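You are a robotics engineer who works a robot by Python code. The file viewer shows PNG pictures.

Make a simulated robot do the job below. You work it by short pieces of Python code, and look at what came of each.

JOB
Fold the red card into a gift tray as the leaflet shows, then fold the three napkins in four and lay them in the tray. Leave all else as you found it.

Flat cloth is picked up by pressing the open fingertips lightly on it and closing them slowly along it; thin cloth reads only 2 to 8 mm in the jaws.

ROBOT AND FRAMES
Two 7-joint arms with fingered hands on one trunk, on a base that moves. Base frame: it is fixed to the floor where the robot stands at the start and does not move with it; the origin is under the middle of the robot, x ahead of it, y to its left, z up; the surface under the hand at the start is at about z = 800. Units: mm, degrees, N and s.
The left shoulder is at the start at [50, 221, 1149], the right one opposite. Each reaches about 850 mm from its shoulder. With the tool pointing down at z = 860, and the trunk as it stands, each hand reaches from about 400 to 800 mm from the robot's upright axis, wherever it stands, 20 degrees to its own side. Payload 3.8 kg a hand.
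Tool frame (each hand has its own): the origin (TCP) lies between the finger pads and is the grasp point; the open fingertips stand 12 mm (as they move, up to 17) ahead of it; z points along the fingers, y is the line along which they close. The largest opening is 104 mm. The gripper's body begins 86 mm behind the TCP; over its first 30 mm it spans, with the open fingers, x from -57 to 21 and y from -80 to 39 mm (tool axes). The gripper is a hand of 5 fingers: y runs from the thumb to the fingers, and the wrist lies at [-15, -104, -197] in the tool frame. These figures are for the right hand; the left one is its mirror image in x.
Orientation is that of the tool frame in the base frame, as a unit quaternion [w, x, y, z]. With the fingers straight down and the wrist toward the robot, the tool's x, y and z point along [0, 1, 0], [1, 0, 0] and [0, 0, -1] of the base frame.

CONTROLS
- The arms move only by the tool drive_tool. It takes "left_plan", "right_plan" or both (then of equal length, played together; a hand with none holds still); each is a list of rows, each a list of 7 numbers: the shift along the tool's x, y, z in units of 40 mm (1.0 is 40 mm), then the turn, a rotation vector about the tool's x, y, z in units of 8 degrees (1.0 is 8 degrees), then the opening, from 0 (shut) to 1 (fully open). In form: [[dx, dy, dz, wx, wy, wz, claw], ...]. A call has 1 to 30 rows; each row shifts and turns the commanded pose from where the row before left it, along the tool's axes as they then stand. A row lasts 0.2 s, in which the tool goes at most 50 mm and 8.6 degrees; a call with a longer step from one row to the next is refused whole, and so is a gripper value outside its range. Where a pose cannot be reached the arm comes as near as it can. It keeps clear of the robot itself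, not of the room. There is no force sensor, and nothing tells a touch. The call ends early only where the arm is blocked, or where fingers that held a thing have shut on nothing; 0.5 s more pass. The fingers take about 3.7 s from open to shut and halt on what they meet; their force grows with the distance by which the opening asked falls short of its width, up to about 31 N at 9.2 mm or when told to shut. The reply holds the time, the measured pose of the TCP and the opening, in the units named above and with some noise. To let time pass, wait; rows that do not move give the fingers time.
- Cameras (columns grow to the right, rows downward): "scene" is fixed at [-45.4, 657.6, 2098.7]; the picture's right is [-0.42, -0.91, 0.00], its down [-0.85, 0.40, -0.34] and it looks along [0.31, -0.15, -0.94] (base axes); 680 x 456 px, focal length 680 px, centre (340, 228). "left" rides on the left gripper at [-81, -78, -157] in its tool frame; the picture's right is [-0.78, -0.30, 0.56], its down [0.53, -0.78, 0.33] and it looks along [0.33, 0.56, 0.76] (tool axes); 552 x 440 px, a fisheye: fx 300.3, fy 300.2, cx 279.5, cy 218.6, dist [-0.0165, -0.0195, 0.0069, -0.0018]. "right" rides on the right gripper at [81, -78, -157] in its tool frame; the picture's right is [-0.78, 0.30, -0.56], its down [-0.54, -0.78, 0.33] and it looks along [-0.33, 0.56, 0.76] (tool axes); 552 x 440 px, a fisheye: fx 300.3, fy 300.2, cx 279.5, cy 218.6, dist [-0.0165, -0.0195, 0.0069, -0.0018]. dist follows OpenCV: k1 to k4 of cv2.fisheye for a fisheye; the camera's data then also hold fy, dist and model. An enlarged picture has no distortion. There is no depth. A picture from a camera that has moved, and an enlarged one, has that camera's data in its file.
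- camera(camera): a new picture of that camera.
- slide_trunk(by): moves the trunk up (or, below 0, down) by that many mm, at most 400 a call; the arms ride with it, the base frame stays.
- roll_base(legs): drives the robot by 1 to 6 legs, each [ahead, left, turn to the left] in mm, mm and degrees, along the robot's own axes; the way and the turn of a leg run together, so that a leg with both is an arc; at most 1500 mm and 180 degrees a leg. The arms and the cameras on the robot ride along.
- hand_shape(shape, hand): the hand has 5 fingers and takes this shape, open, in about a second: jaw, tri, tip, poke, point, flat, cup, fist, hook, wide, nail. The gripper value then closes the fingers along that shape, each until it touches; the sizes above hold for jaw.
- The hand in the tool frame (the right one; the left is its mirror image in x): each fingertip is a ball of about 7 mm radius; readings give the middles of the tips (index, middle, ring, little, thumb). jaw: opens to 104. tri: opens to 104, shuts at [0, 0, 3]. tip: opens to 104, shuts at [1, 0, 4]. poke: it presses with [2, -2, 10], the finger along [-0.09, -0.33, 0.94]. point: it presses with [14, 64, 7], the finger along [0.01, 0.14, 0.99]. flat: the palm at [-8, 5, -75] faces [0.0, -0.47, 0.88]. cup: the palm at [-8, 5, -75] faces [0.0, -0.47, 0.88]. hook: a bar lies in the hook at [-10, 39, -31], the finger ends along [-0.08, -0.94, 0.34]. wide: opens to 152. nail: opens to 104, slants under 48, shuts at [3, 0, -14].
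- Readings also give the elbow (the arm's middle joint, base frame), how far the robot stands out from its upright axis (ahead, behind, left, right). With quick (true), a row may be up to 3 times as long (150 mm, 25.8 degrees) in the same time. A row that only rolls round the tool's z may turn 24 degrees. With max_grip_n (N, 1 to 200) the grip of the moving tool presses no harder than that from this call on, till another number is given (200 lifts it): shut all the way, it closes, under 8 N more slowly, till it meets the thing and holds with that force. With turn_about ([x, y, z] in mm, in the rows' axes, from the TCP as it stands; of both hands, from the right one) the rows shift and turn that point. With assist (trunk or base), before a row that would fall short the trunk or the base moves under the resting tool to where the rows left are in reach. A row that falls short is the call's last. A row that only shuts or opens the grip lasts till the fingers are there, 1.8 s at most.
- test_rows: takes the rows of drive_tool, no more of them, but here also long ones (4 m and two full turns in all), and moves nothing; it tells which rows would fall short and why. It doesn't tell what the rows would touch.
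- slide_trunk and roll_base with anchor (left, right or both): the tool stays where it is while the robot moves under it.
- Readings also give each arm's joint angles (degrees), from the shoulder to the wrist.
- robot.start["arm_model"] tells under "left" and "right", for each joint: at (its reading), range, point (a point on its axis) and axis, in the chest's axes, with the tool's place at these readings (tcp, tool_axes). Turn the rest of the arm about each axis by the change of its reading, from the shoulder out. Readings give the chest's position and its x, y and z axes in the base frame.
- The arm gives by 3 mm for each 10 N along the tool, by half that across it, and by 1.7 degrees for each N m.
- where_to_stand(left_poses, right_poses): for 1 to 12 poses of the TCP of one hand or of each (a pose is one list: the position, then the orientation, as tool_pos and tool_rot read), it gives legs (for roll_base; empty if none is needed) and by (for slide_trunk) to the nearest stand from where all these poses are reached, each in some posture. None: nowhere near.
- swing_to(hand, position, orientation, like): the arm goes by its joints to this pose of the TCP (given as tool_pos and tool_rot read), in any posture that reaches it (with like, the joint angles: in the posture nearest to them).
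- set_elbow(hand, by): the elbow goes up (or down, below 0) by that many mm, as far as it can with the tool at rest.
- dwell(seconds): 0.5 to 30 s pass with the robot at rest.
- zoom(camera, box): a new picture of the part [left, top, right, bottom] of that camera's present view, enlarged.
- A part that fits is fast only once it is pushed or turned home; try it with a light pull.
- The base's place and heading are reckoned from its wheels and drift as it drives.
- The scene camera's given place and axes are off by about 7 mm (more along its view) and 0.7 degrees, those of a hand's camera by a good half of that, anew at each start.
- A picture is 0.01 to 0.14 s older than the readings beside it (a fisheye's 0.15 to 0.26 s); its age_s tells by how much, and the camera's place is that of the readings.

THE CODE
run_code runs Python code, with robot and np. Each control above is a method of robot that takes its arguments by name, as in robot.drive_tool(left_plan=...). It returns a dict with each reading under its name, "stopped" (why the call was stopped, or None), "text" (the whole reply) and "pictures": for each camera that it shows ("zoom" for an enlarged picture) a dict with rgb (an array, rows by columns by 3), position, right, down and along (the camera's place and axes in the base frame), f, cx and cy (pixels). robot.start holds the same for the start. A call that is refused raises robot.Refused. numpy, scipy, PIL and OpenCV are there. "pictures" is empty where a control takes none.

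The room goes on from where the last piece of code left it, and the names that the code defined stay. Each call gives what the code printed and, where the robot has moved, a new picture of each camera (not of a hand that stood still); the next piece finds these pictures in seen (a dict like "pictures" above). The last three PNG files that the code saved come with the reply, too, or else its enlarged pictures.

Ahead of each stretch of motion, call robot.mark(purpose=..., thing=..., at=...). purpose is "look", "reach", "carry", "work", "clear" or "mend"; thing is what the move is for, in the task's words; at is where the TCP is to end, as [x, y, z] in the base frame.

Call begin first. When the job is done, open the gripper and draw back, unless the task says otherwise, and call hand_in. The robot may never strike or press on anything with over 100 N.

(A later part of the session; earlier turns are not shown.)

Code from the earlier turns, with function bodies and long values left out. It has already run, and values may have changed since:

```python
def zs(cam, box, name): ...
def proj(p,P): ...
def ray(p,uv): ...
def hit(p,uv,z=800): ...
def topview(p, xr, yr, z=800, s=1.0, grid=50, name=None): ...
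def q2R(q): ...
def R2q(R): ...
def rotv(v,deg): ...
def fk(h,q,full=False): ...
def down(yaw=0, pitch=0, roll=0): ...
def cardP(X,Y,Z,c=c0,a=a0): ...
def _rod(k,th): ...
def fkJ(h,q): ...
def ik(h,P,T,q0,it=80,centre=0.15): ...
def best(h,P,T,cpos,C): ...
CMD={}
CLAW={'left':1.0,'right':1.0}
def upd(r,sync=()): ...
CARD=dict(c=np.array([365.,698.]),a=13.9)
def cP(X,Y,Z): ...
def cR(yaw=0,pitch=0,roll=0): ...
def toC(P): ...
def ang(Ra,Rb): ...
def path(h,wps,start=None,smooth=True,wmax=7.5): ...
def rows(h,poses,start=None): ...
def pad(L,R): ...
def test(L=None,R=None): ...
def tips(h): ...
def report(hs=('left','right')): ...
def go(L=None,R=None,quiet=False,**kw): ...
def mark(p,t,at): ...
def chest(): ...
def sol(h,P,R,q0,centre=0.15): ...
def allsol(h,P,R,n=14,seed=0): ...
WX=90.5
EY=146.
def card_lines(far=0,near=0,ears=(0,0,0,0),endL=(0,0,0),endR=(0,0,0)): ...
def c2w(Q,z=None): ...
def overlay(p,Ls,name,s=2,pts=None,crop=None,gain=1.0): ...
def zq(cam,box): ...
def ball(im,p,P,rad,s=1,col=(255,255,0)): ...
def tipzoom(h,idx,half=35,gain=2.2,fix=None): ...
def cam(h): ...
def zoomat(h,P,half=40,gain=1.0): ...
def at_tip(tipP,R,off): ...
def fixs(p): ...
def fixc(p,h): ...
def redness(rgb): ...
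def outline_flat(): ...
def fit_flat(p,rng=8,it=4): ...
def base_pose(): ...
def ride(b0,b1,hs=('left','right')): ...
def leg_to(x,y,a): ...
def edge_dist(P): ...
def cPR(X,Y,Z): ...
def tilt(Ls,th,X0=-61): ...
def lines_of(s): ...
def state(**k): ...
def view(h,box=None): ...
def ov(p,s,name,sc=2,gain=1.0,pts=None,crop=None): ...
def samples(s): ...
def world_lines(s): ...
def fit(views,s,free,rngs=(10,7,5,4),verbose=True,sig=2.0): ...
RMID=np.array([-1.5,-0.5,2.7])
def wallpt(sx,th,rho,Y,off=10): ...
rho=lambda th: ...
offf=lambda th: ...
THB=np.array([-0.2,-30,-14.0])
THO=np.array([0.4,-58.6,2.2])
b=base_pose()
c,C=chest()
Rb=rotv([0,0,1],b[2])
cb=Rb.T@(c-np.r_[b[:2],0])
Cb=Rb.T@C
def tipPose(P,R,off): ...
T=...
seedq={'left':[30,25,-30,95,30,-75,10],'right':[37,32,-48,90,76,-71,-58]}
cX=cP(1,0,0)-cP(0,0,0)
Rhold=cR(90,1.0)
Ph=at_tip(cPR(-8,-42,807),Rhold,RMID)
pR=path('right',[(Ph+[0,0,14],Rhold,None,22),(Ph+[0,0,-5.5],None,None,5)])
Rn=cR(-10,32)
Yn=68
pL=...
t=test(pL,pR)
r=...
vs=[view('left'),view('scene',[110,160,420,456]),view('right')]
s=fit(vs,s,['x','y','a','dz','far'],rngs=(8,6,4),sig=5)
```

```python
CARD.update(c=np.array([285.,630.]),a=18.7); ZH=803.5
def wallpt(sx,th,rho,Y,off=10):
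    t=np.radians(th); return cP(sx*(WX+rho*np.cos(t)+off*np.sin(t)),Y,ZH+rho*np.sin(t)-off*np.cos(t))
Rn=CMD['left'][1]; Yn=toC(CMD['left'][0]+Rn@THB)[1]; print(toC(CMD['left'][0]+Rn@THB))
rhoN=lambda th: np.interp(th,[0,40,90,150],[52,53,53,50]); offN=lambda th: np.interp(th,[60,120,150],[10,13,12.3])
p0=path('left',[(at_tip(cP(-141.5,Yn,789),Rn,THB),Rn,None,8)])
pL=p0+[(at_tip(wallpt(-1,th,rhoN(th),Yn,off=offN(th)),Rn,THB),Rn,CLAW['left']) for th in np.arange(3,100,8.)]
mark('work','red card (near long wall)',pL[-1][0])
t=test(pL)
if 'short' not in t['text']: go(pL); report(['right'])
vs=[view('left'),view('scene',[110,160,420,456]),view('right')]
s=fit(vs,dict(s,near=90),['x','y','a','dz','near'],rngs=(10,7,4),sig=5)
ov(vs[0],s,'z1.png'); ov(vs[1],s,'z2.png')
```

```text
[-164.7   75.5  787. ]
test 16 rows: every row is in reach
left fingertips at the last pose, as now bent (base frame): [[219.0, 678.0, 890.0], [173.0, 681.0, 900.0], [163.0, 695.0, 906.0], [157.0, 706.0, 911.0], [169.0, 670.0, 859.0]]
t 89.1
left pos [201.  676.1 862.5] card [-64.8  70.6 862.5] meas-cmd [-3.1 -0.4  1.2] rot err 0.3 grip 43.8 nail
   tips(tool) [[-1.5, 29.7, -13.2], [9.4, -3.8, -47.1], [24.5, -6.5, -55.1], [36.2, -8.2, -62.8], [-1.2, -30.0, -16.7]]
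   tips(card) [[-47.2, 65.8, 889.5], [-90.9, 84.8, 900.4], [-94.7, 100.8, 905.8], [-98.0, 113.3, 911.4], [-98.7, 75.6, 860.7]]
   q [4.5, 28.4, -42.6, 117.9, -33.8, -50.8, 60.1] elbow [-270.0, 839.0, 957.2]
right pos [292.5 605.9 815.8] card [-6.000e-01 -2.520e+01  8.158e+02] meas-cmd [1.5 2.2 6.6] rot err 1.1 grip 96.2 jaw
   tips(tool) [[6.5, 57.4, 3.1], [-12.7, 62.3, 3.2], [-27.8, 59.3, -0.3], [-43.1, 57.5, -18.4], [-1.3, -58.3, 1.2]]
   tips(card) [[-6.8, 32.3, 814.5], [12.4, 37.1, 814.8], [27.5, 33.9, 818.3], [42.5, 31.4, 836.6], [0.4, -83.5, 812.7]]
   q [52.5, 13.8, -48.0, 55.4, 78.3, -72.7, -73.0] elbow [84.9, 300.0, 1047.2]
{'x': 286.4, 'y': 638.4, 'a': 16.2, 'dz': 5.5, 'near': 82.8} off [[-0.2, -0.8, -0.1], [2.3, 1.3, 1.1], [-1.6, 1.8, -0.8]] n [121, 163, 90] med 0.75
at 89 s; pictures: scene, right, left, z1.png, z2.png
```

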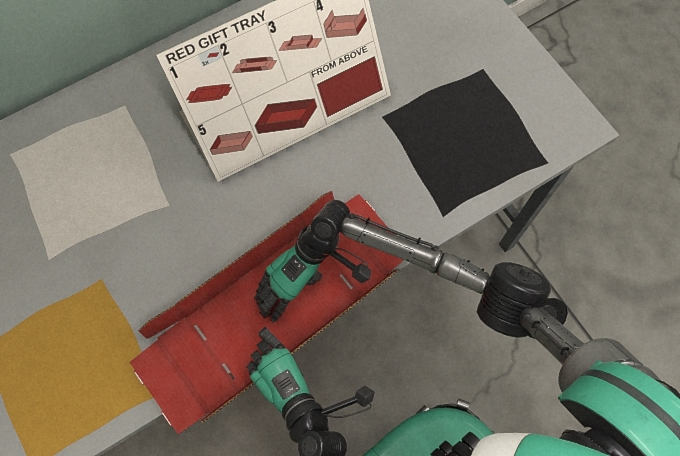

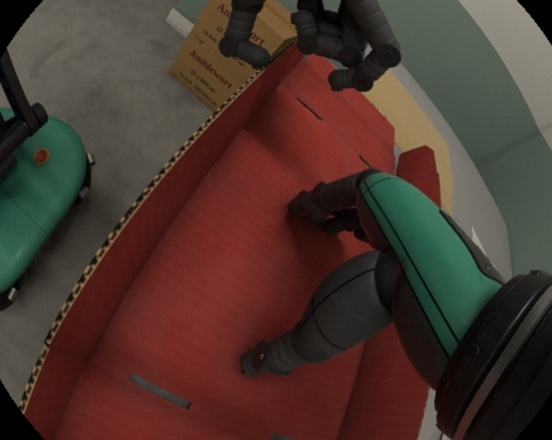

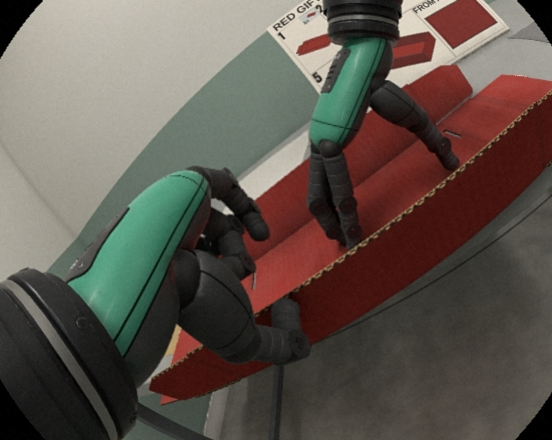

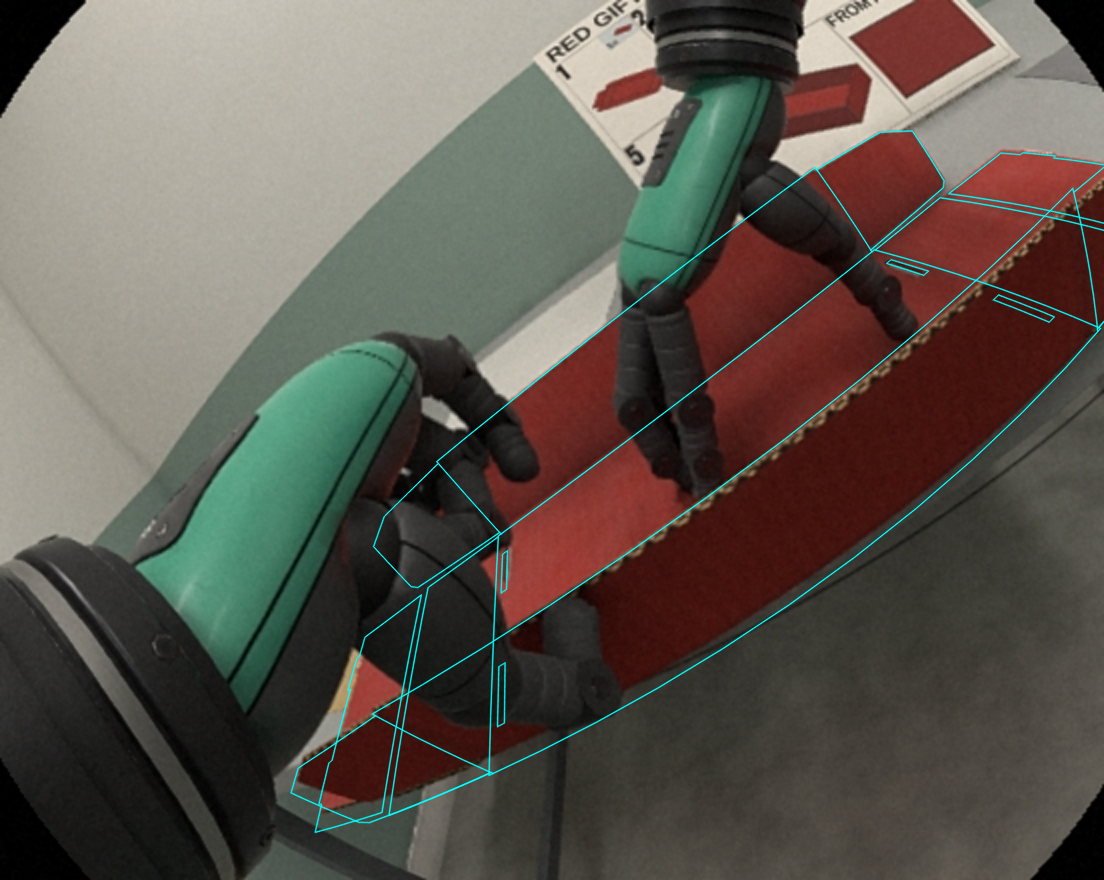

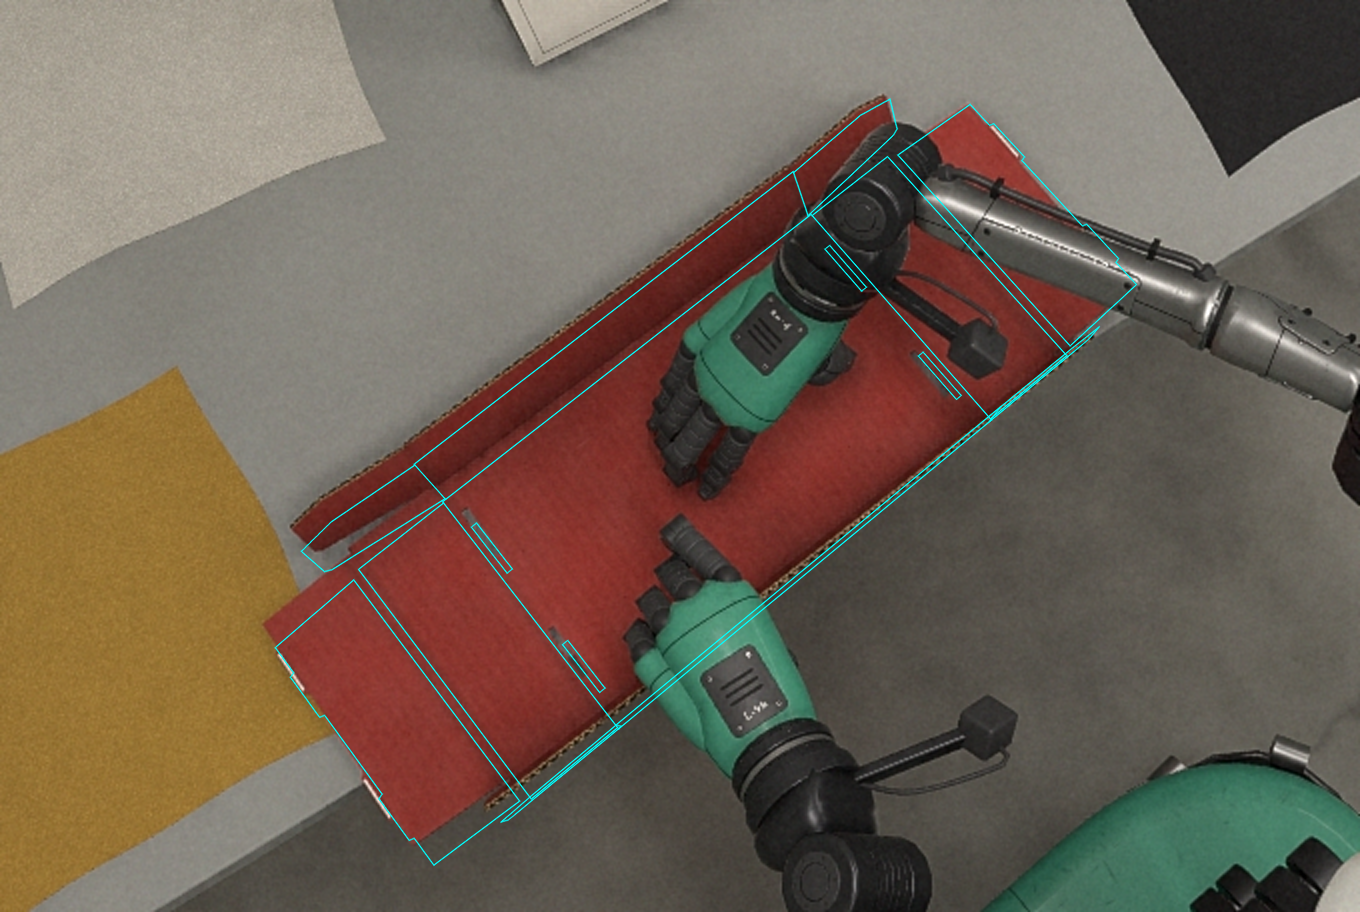

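```python
s=fit(vs,dict(s,x=293,y=640,a=14.5,near=82,dz=3),['x','y','a','dz','near'],rngs=(8,6,4),sig=5)
sl=fit(vs[:1],s,['x','y','dz','near'],rngs=(6,4),sig=0.3)
ov(vs[0],sl,'z1.png',pts=tips('left')); ov(vs[1],s,'z2.png')
```

```text
{'x': 292.7, 'y': 639.7, 'a': 14.5, 'dz': 3.3, 'near': 78.9} off [[-0.4, -1.8, 0.8], [2.4, 2.5, -2.6], [-0.9, 4.7, -0.7]] n [156, 322, 144] med 0.5
{'x': 292.6, 'y': 638.0, 'dz': 4.4, 'near': 76.4} off [[-0.0, -0.0, 0.0]] n [165] med 0.51
at 89 s; pictures: z1.png, z2.png
```

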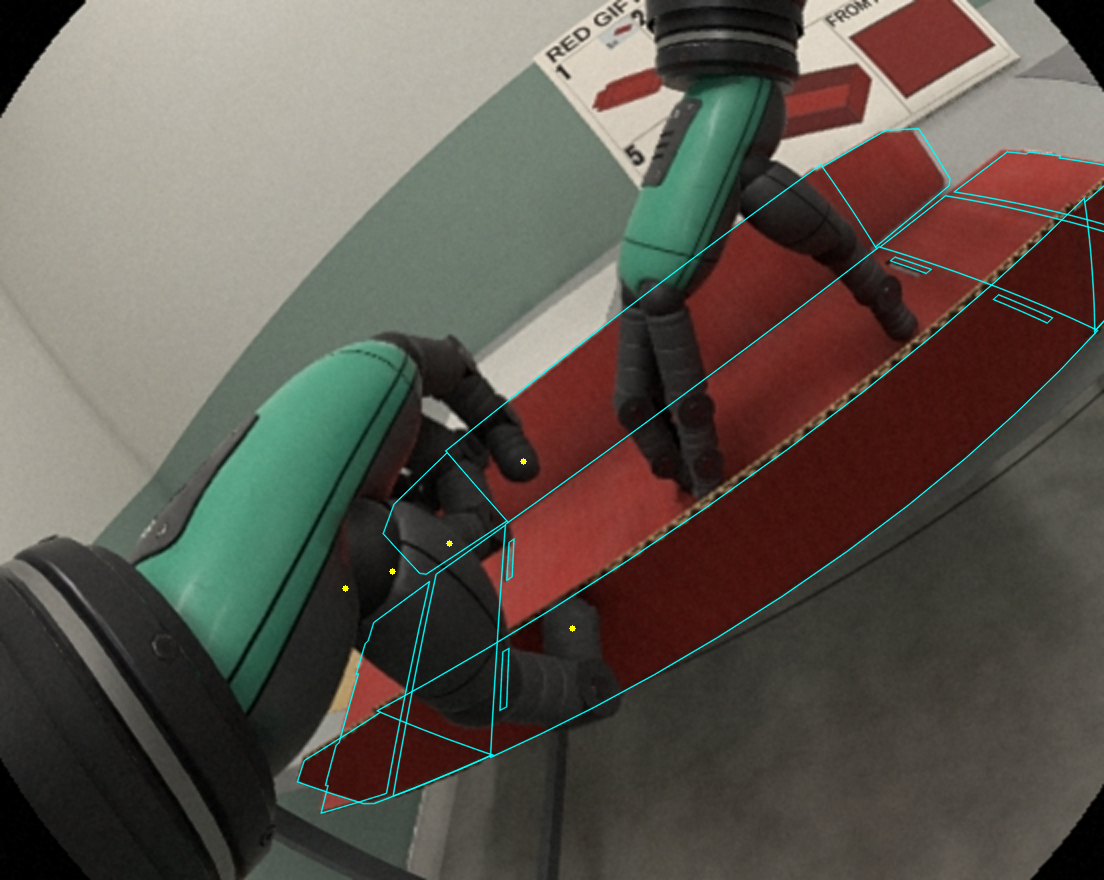

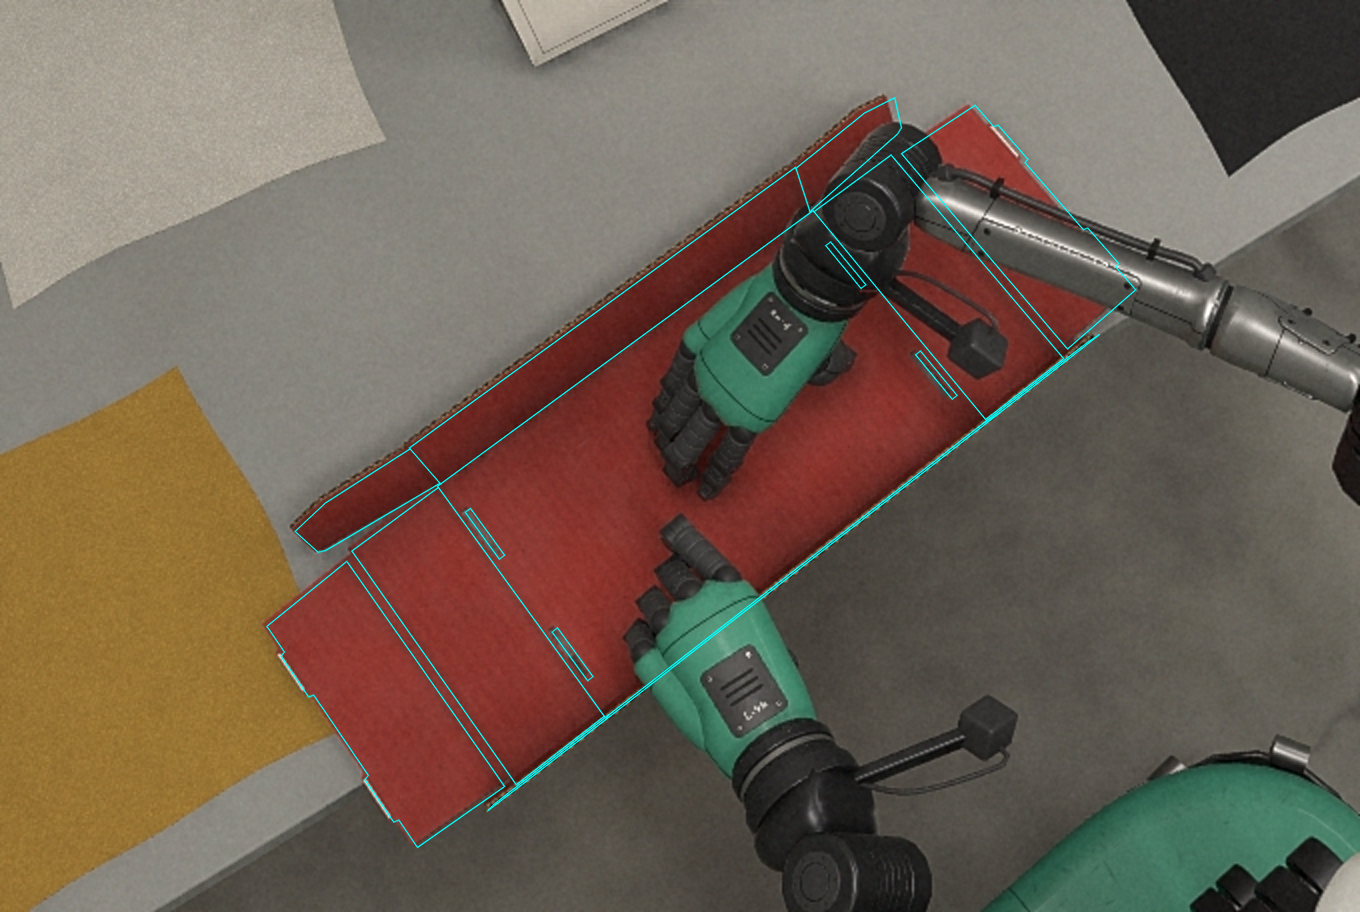

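```python
CARD.update(c=np.array([292.6,638.]),a=14.5); ZH=804
cur=toC(CMD['left'][0]+Rn@THB); print(cur, toC(tips('left')[4])); Yn=cur[1]
pR=path('right',[(CMD['right'][0]+[0,0,-3.5],None,None,1.8)])
pL=[(at_tip(wallpt(-1,th,rho_,Yn,off=offN(th)),Rn,THB),Rn,CLAW['left']) for th,rho_ in[(80,55),(80,51),(83,49),(90,49),(98,49),(106,49),(114,49),(122,49),(130,49),(137,49),(143,49),(149,49)]]
mark('work','red card (near long wall)',pL[-1][0])
t=test(pL,pR)
if 'short' not in t['text']: go(pL,pR)
vs=[view('left'),view('scene',[110,160,420,456]),view('right')]
s=fit(vs,dict(s,x=296,a=13,near=135),['x','y','a','dz','near'],rngs=(12,8,6,4),sig=5)
ov(vs[0],s,'z1.png'); ov(vs[1],s,'z2.png')
```

```text
[-108.7   62.6  857.3] [-113.4   62.3  860.7]
test 12 rows: every row is in reach
left fingertips at the last pose, as now bent (base frame): [[271.0, 691.0, 873.0], [225.0, 694.0, 883.0], [216.0, 709.0, 888.0], [209.0, 719.0, 894.0], [221.0, 684.0, 844.0]]
right fingertips at the last pose, as now bent (base frame): [[266.0, 657.0, 804.0], [281.0, 665.0, 805.0], [298.0, 669.0, 808.0], [313.0, 671.0, 826.0], [309.0, 549.0, 804.0]]
t 92.2
left pos [253.1 688.1 848.8] card [-25.7  58.4 848.8] meas-cmd [-3.2 -1.9  5. ] rot err 0.4 grip 44.1 nail
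   tips(tool) [[-1.5, 29.7, -13.2], [9.4, -3.8, -47.1], [24.5, -6.5, -55.1], [36.2, -8.2, -62.8], [-0.3, -29.1, -15.4]]
   tips(card) [[-7.9, 55.0, 875.8], [-52.9, 70.8, 886.6], [-57.8, 86.5, 891.9], [-62.0, 98.8, 897.5], [-58.4, 61.6, 846.3]]
   q [12.4, 24.6, -42.4, 106.7, -30.2, -46.2, 59.6] elbow [-229.1, 830.9, 955.1]
right pos [291.3 607.1 816.6] card [ -9.  -29.6 816.6] meas-cmd [ 0.3  3.4 10.9] rot err 1.4 grip 94.1 jaw
   tips(tool) [[6.5, 57.4, 3.1], [-11.7, 58.9, 3.5], [-27.8, 59.3, -0.3], [-43.1, 57.5, -18.4], [1.0, -57.3, 1.3]]
   tips(card) [[-19.5, 27.3, 815.6], [-1.4, 30.1, 815.5], [14.6, 31.5, 819.5], [29.8, 30.0, 837.7], [-5.9, -86.7, 813.1]]
   q [52.4, 13.8, -47.8, 55.6, 78.5, -72.7, -73.1] elbow [85.0, 299.9, 1046.0]
{'x': 295.8, 'y': 642.7, 'a': 14.4, 'dz': 2.5, 'near': 130.7} off [[-0.8, -4.1, 1.7], [-0.7, -1.0, -0.4], [4.0, 17.5, -6.2]] n [128, 233, 103] med 0.62
at 92 s; pictures: scene, left, z1.png, z2.png
```

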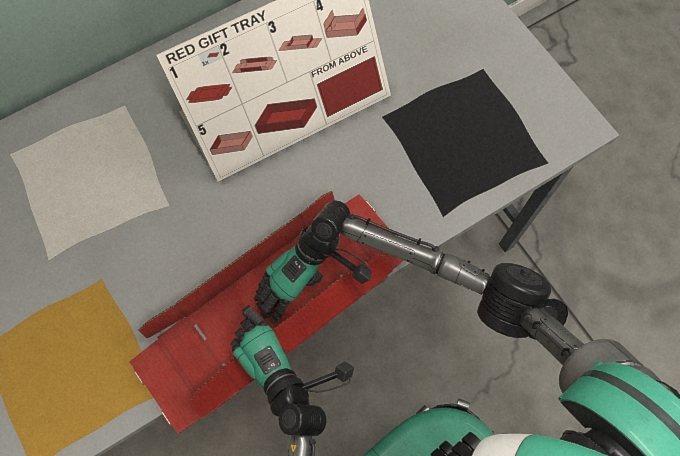

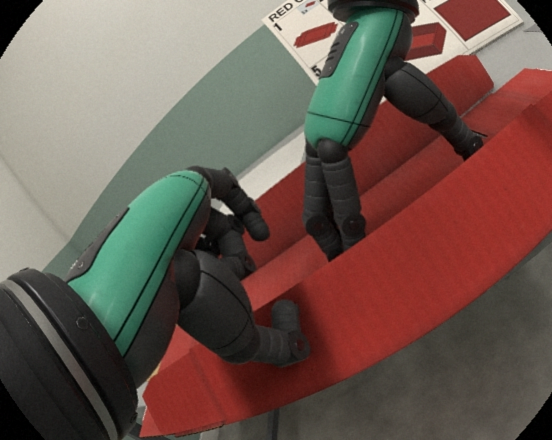

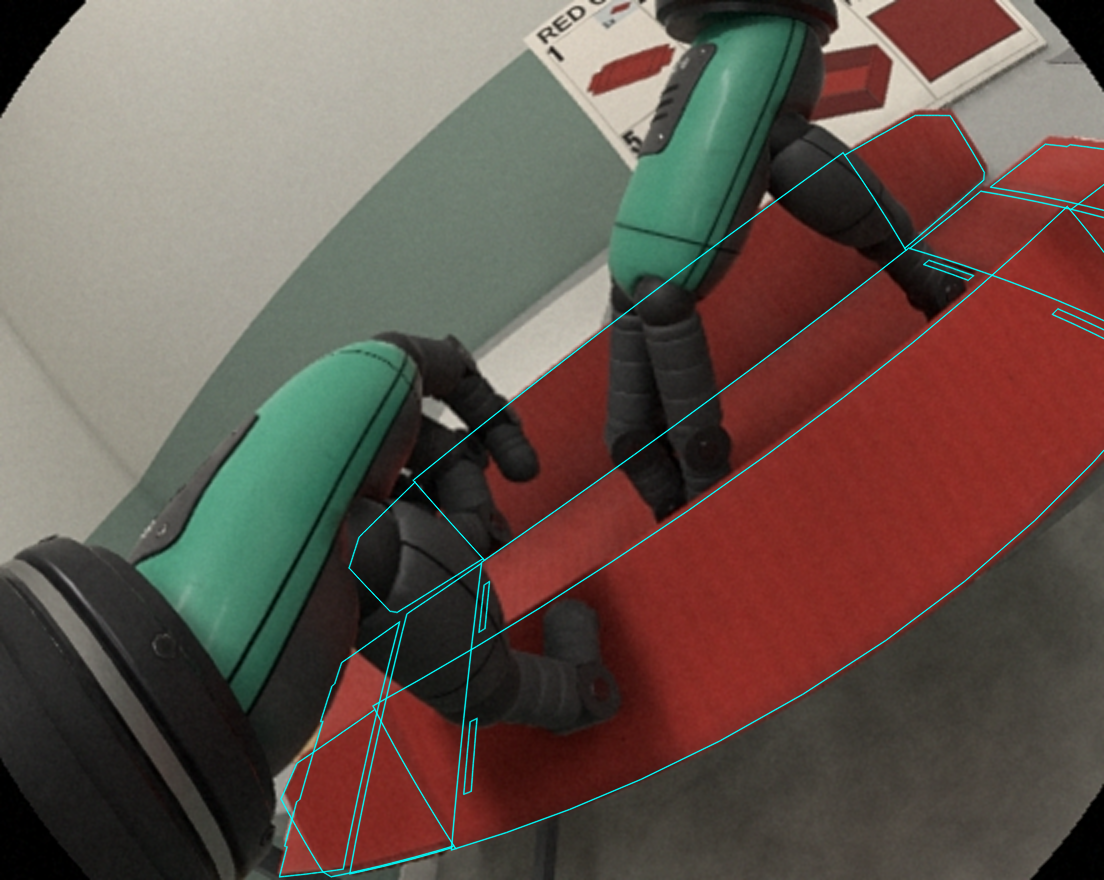

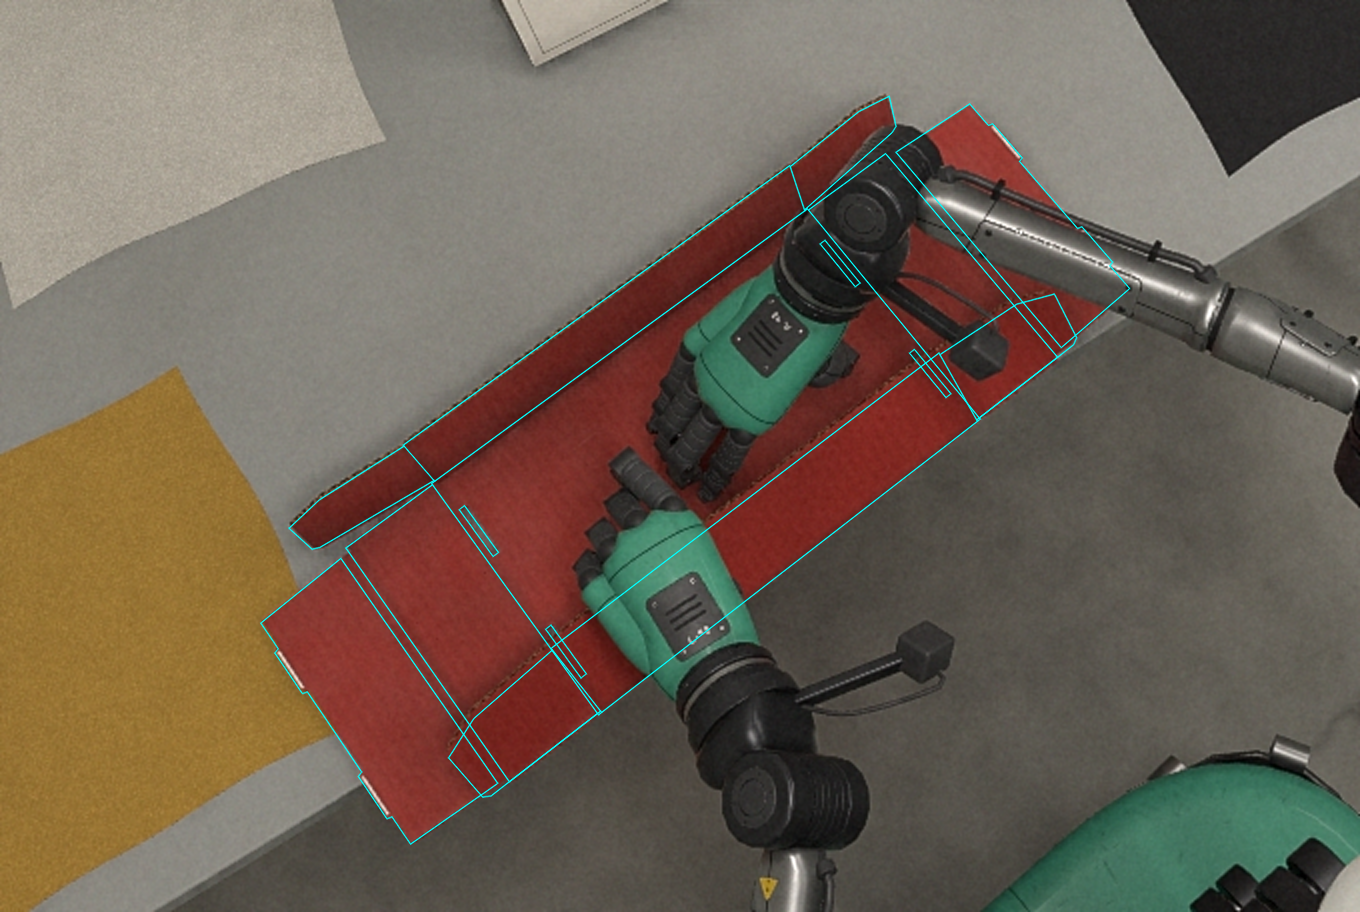

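```python
pL=[(at_tip(wallpt(-1,th,50,Yn+1,off=12.3),Rn,THB),Rn,CLAW['left']) for th in(154,159,163,163)]
mark('work','red card (near long wall)',pL[-1][0]); go(pL)
vs=[view('left'),view('scene',[110,160,420,456])]
s=fit(vs,dict(s,near=143,eNL=-8,eNR=-8),['x','y','a','dz','near','eNL','eNR'],rngs=(7,5,4),sig=5)
ov(vs[0],s,'z1.png')
```

```text
t 93.7
left pos [259.7 689.3 844.7] card [-19.   57.9 844.7] meas-cmd [-4.6 -3.8 10.3] rot err 0.4 grip 44.1 nail
   tips(tool) [[-1.5, 29.7, -13.2], [9.4, -3.8, -47.1], [24.5, -6.5, -55.1], [36.2, -8.2, -62.8], [-0.3, -29.1, -15.4]]
   tips(card) [[-1.2, 54.5, 871.7], [-46.2, 70.3, 882.5], [-51.1, 86.0, 887.8], [-55.3, 98.3, 893.4], [-51.7, 61.1, 842.2]]
   q [13.3, 23.9, -42.2, 104.6, -29.9, -45.1, 59.6] elbow [-224.0, 828.9, 955.2]
{'x': 297.4, 'y': 640.3, 'a': 13.6, 'dz': 3.4, 'near': 143.5, 'eNL': -8.4, 'eNR': -6.6} off [[-0.2, -0.4, 0.7], [0.6, 1.8, -2.7]] n [107, 231] med 0.57
at 94 s; pictures: scene, left, z1.png
```

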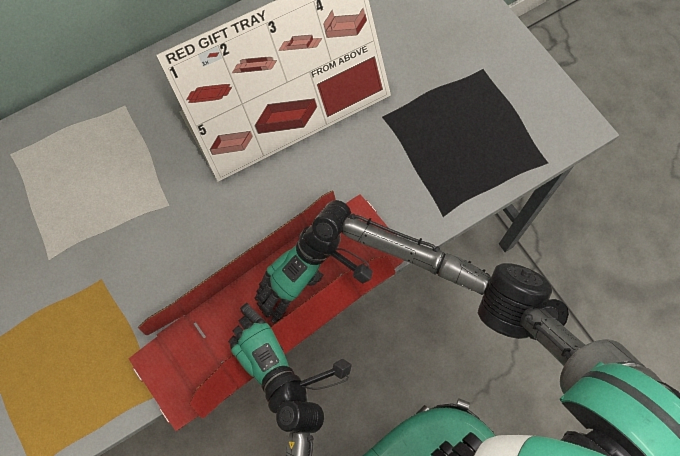

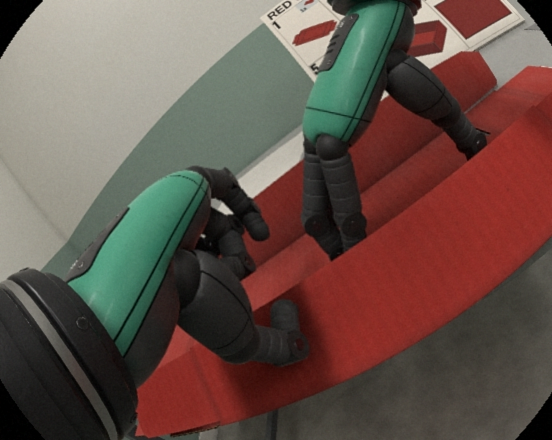

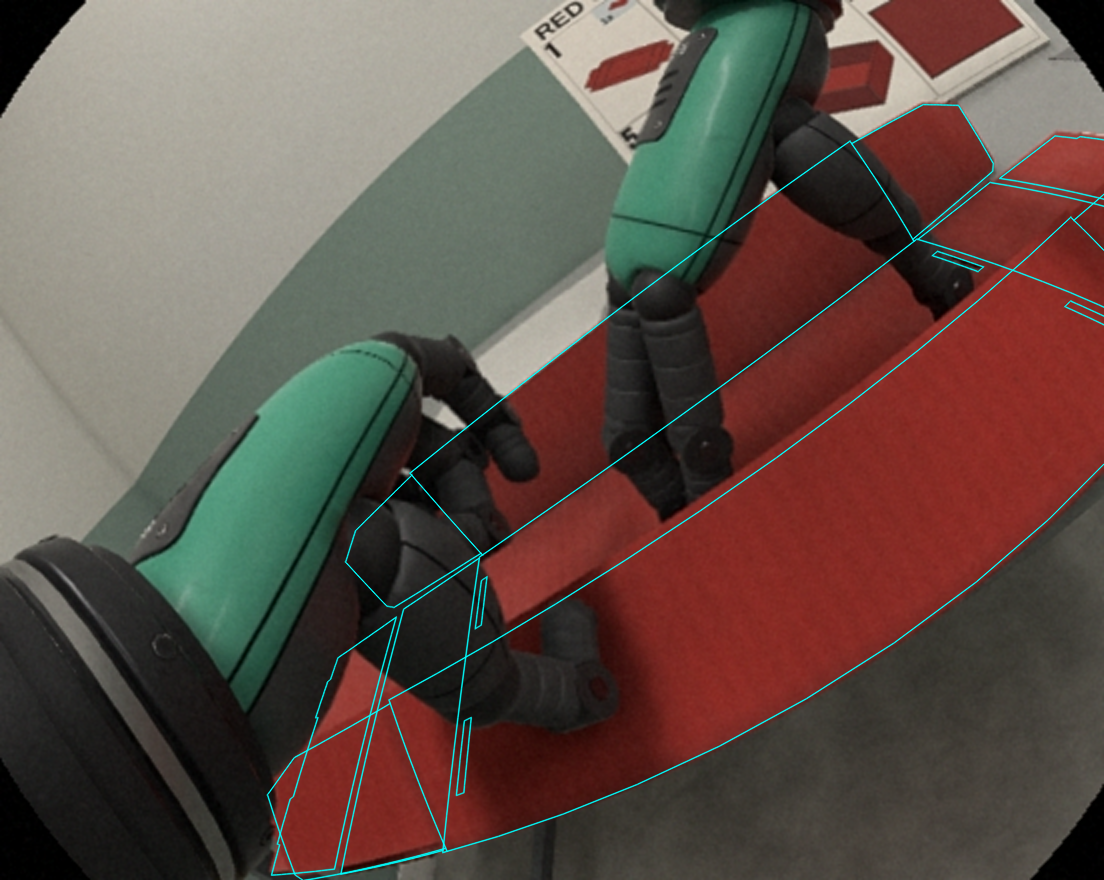

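```python
CARD.update(c=np.array([296.5,639.]),a=13.8)
Yn=toC(CMD['left'][0]+Rn@THB)[1]
p1=path('left',[(CMD['left'][0]+[1.5,0.4,-3.5],None,None,2),(None,None,None,1,8)],smooth=False)
go(p1,quiet=True); report(['left'])
pL=[(at_tip(wallpt(-1,th,np.interp(th,[80,150],[55,50]),Yn,off=offN(th)),Rn,THB),Rn,CLAW['left']) for th in(156,146,134,122,110,98,86,75,65)]
pR=path('right',[(None,None,None,1,5),(CMD['right'][0]+[0,0,5.5],None,None,1.5)],smooth=False)
mark('clear','red card (near long wall)',pL[-1][0]); go(pL,pR)
vs=[view('left'),view('scene',[110,160,420,456]),view('right')]
s=fit(vs,dict(s,near=76,eNL=-4,eNR=-4),['x','y','a','dz','near','far','eNL','eNR'],rngs=(8,6,4),sig=5)
ov(vs[0],s,'z1.png'); ov(vs[1],s,'z2.png')
```

```text
left pos [260.8 690.7 844.8] card [-22.3  58.7 844.8] meas-cmd [-5.  -2.8 13.9] rot err 0.5 grip 44.1 nail
   tips(tool) [[-1.5, 29.7, -13.2], [9.4, -3.8, -47.1], [24.5, -6.5, -55.1], [36.2, -8.2, -62.8], [-1.7, -29.7, -14.1]]
   tips(card) [[-4.4, 55.5, 871.8], [-49.6, 70.9, 882.6], [-54.6, 86.6, 887.9], [-59.0, 98.7, 893.5], [-55.0, 60.2, 840.9]]
   q [13.5, 24.0, -42.1, 104.3, -29.5, -44.9, 59.5] elbow [-223.0, 829.0, 955.0]
t 101.2
left pos [192.  676.3 855. ] card [-92.6  61.2 855. ] meas-cmd [-2.4  0.3  1.5] rot err 0.2 grip 44.1 nail
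   tips(tool) [[-1.5, 29.7, -13.2], [9.4, -3.8, -47.1], [24.5, -6.5, -55.1], [36.2, -8.2, -62.8], [-0.8, -29.7, -15.4]]
   tips(card) [[-74.7, 58.0, 882.0], [-119.9, 73.1, 892.9], [-125.0, 88.7, 898.2], [-129.4, 100.8, 903.9], [-125.9, 63.4, 852.3]]
   q [3.3, 29.5, -43.2, 118.4, -35.6, -50.6, 62.1] elbow [-277.0, 842.0, 958.1]
right pos [291.  604.8 816.6] card [-13.5 -31.9 816.6] meas-cmd [-0.   1.1  5.4] rot err 0.8 grip 93.4 jaw
   tips(tool) [[6.5, 57.4, 3.1], [-10.7, 58.4, 3.8], [-27.8, 59.3, -0.3], [-43.1, 57.5, -18.4], [0.0, -55.2, 1.2]]
   tips(card) [[-24.8, 24.8, 815.1], [-7.8, 27.3, 814.6], [9.2, 29.5, 818.8], [24.5, 28.5, 837.0], [-8.8, -86.8, 813.8]]
   q [52.5, 14.0, -48.0, 56.0, 78.2, -73.2, -72.7] elbow [84.9, 299.0, 1046.0]
{'x': 297.3, 'y': 639.2, 'a': 13.8, 'dz': 2.8, 'near': 81.8, 'far': 80.0, 'eNL': -0.2, 'eNR': -11.7} off [[-0.6, -1.3, 0.9], [1.9, 0.9, -2.9], [0.6, 4.2, -0.6]] n [150, 210, 147] med 0.54
at 101 s; pictures: scene, left, z1.png, z2.png
```

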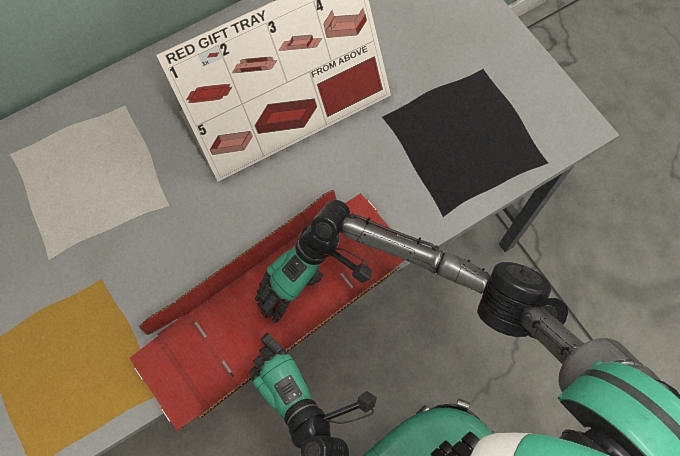

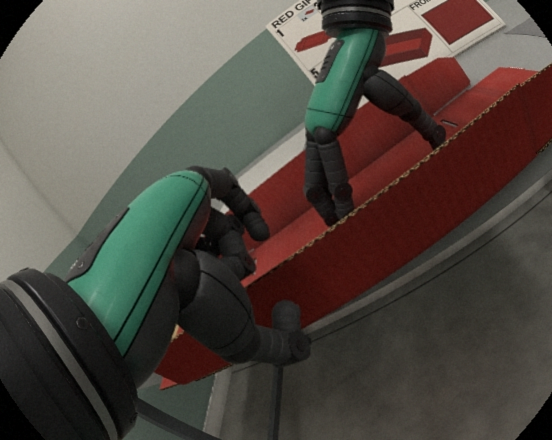

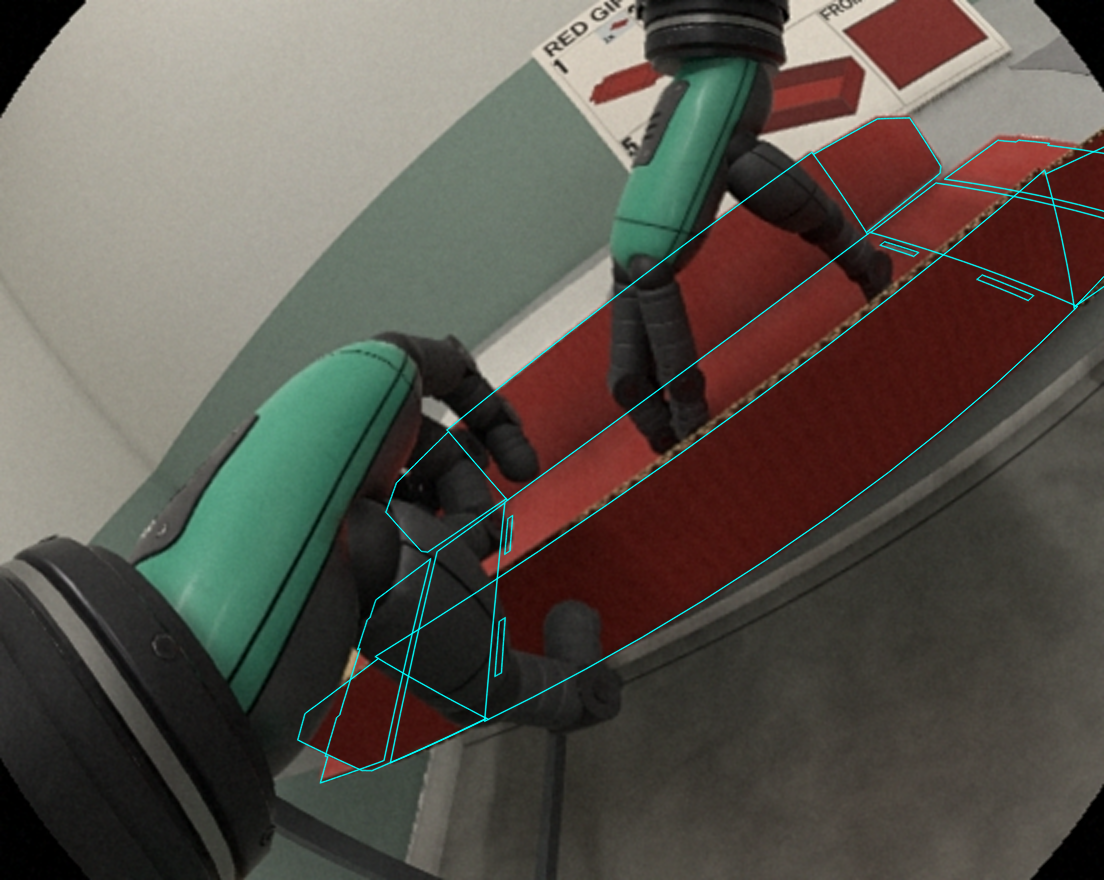

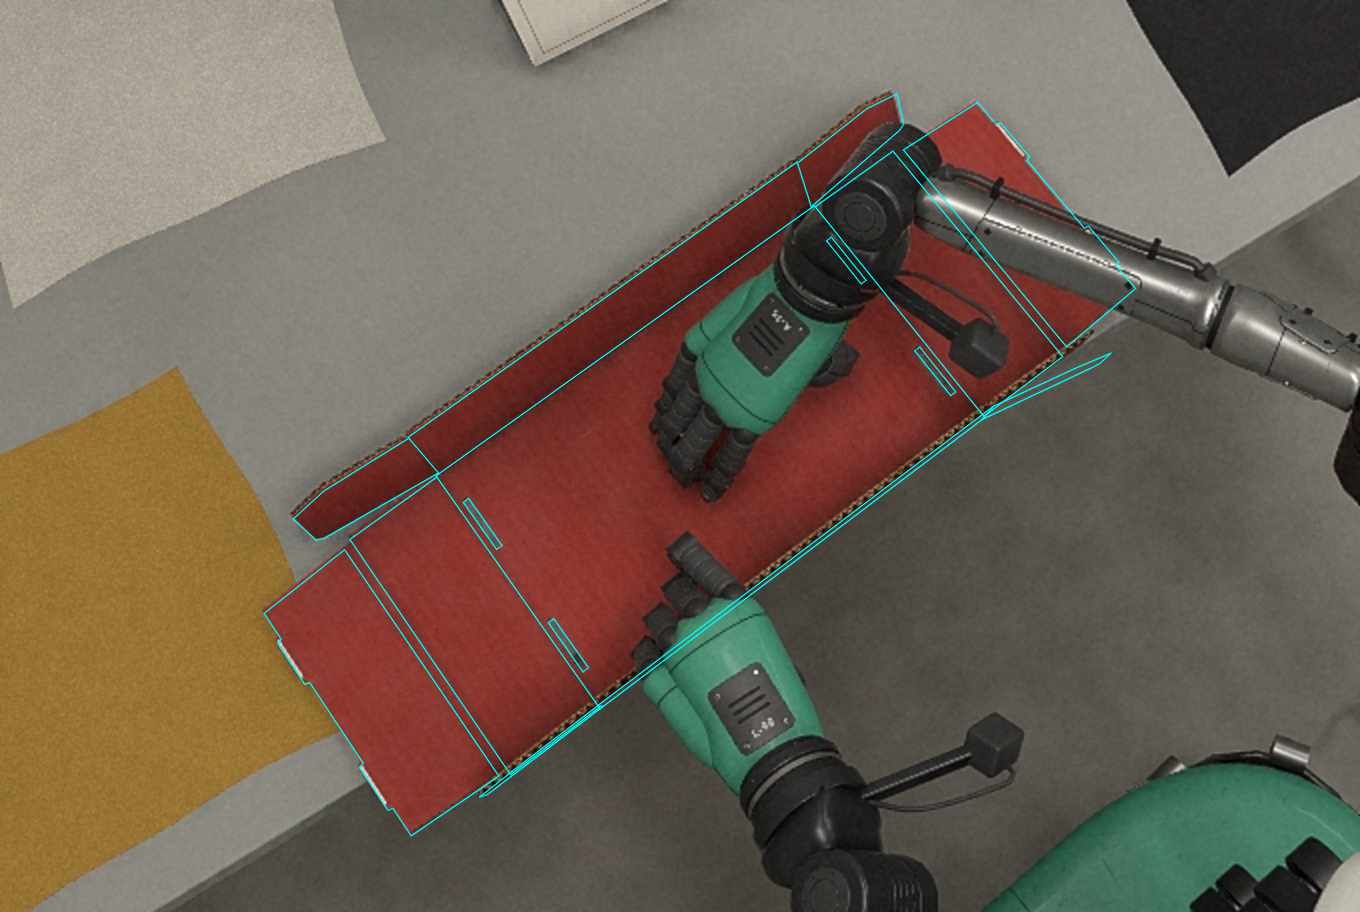

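```python
CARD.update(c=np.array([297.3,638.5]),a=13.8); s.update(near=83.,eNR=-2.,eNL=0.); ZH=803.5
def earpt(sx,sy,wall,phi,rho=62,h=29,off=11):
    w=np.radians(wall); u=np.array([sx*np.cos(w),0,np.sin(w)]); n=np.array([-sx*np.sin(w),0,np.cos(w)]); y=np.array([0,sy,0.]); f=np.radians(phi)
    Q=np.array([sx*WX,sy*EY,0])+rho*(y*np.cos(f)+n*np.sin(f))+off*(y*np.sin(f)-n*np.cos(f))
    Q=Q+u*(h-Q[2])/u[2]
    return cP(Q[0],Q[1],ZH+Q[2])
Re=cR(-10,32)
p0=path('left',[(at_tip(earpt(-1,1,83,-20),Re,THO)+[0,0,2],Re,1.0,15,11),(at_tip(earpt(-1,1,83,-6),Re,THO),Re,1.0,8)])
p0=[(p[0],p[1],1.0) for p in p0]
phis=np.r_[np.arange(8,150,14.),156]
pL=p0+[(at_tip(earpt(-1,1,83,f),Re,THO),Re,1.0) for f in phis]
print(toC(np.array([p[0]+Re@THO for p in pL])).tolist())
mark('work','red card (near left ear)',pL[-1][0])
t=test(pL)
if 'short' not in t['text']: go(pL)
vs=[view('left'),view('scene',[110,160,420,456]),view('right')]
s1=dict(s,eNL=155)
ov(vs[0],s1,'z1.png'); ov(vs[2],s1,'z2.png',gain=1.6)
```

```text
[[-139.1, 87.7, 823.6], [-138.9, 104.3, 826.1], [-138.3, 119.7, 828.2], [-137.3, 133.8, 829.9], [-135.9, 146.7, 831.3], [-134.4, 158.4, 832.4], [-132.7, 169.0, 833.3], [-130.9, 178.4, 833.9], [-129.1, 186.8, 834.2], [-127.4, 194.2, 834.4], [-125.8, 200.5, 834.5], [-120.4, 204.6, 833.8], [-111.6, 206.5, 832.5], [-96.3, 208.9, 832.5], [-80.9, 207.6, 832.5], [-66.3, 202.6, 832.5], [-53.3, 194.3, 832.5], [-42.8, 183.1, 832.5], [-35.3, 169.7, 832.5], [-31.2, 154.8, 832.5], [-31.0, 139.5, 832.5], [-34.4, 124.5, 832.5], [-41.4, 110.8, 832.5], [-51.6, 99.3, 832.5], [-58.5, 93.8, 832.5]]
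test 25 rows: every row is in reach
left fingertips at the last pose, as now bent (base frame): [[281.0, 718.0, 894.0], [235.0, 725.0, 905.0], [227.0, 741.0, 910.0], [222.0, 751.0, 915.0], [231.0, 715.0, 864.0]]
t 106.8
left pos [263.9 717.7 867. ] card [-13.5  84.9 867. ] meas-cmd [-2.6 -0.8  1.6] rot err 0.2 grip 93.1 nail
   tips(tool) [[0.0, 56.6, 2.3], [9.4, -3.8, -47.1], [24.5, -6.5, -55.1], [36.2, -8.2, -62.8], [-0.7, -56.5, 1.6]]
   tips(card) [[34.8, 76.3, 895.2], [-39.8, 99.0, 904.8], [-43.6, 115.0, 910.2], [-47.0, 127.5, 915.8], [-59.9, 92.4, 835.5]]
   q [17.6, 33.3, -43.2, 108.0, -19.2, -42.0, 57.9] elbow [-220.9, 874.1, 980.1]
at 107 s; pictures: scene, right, left, z1.png, z2.png
```

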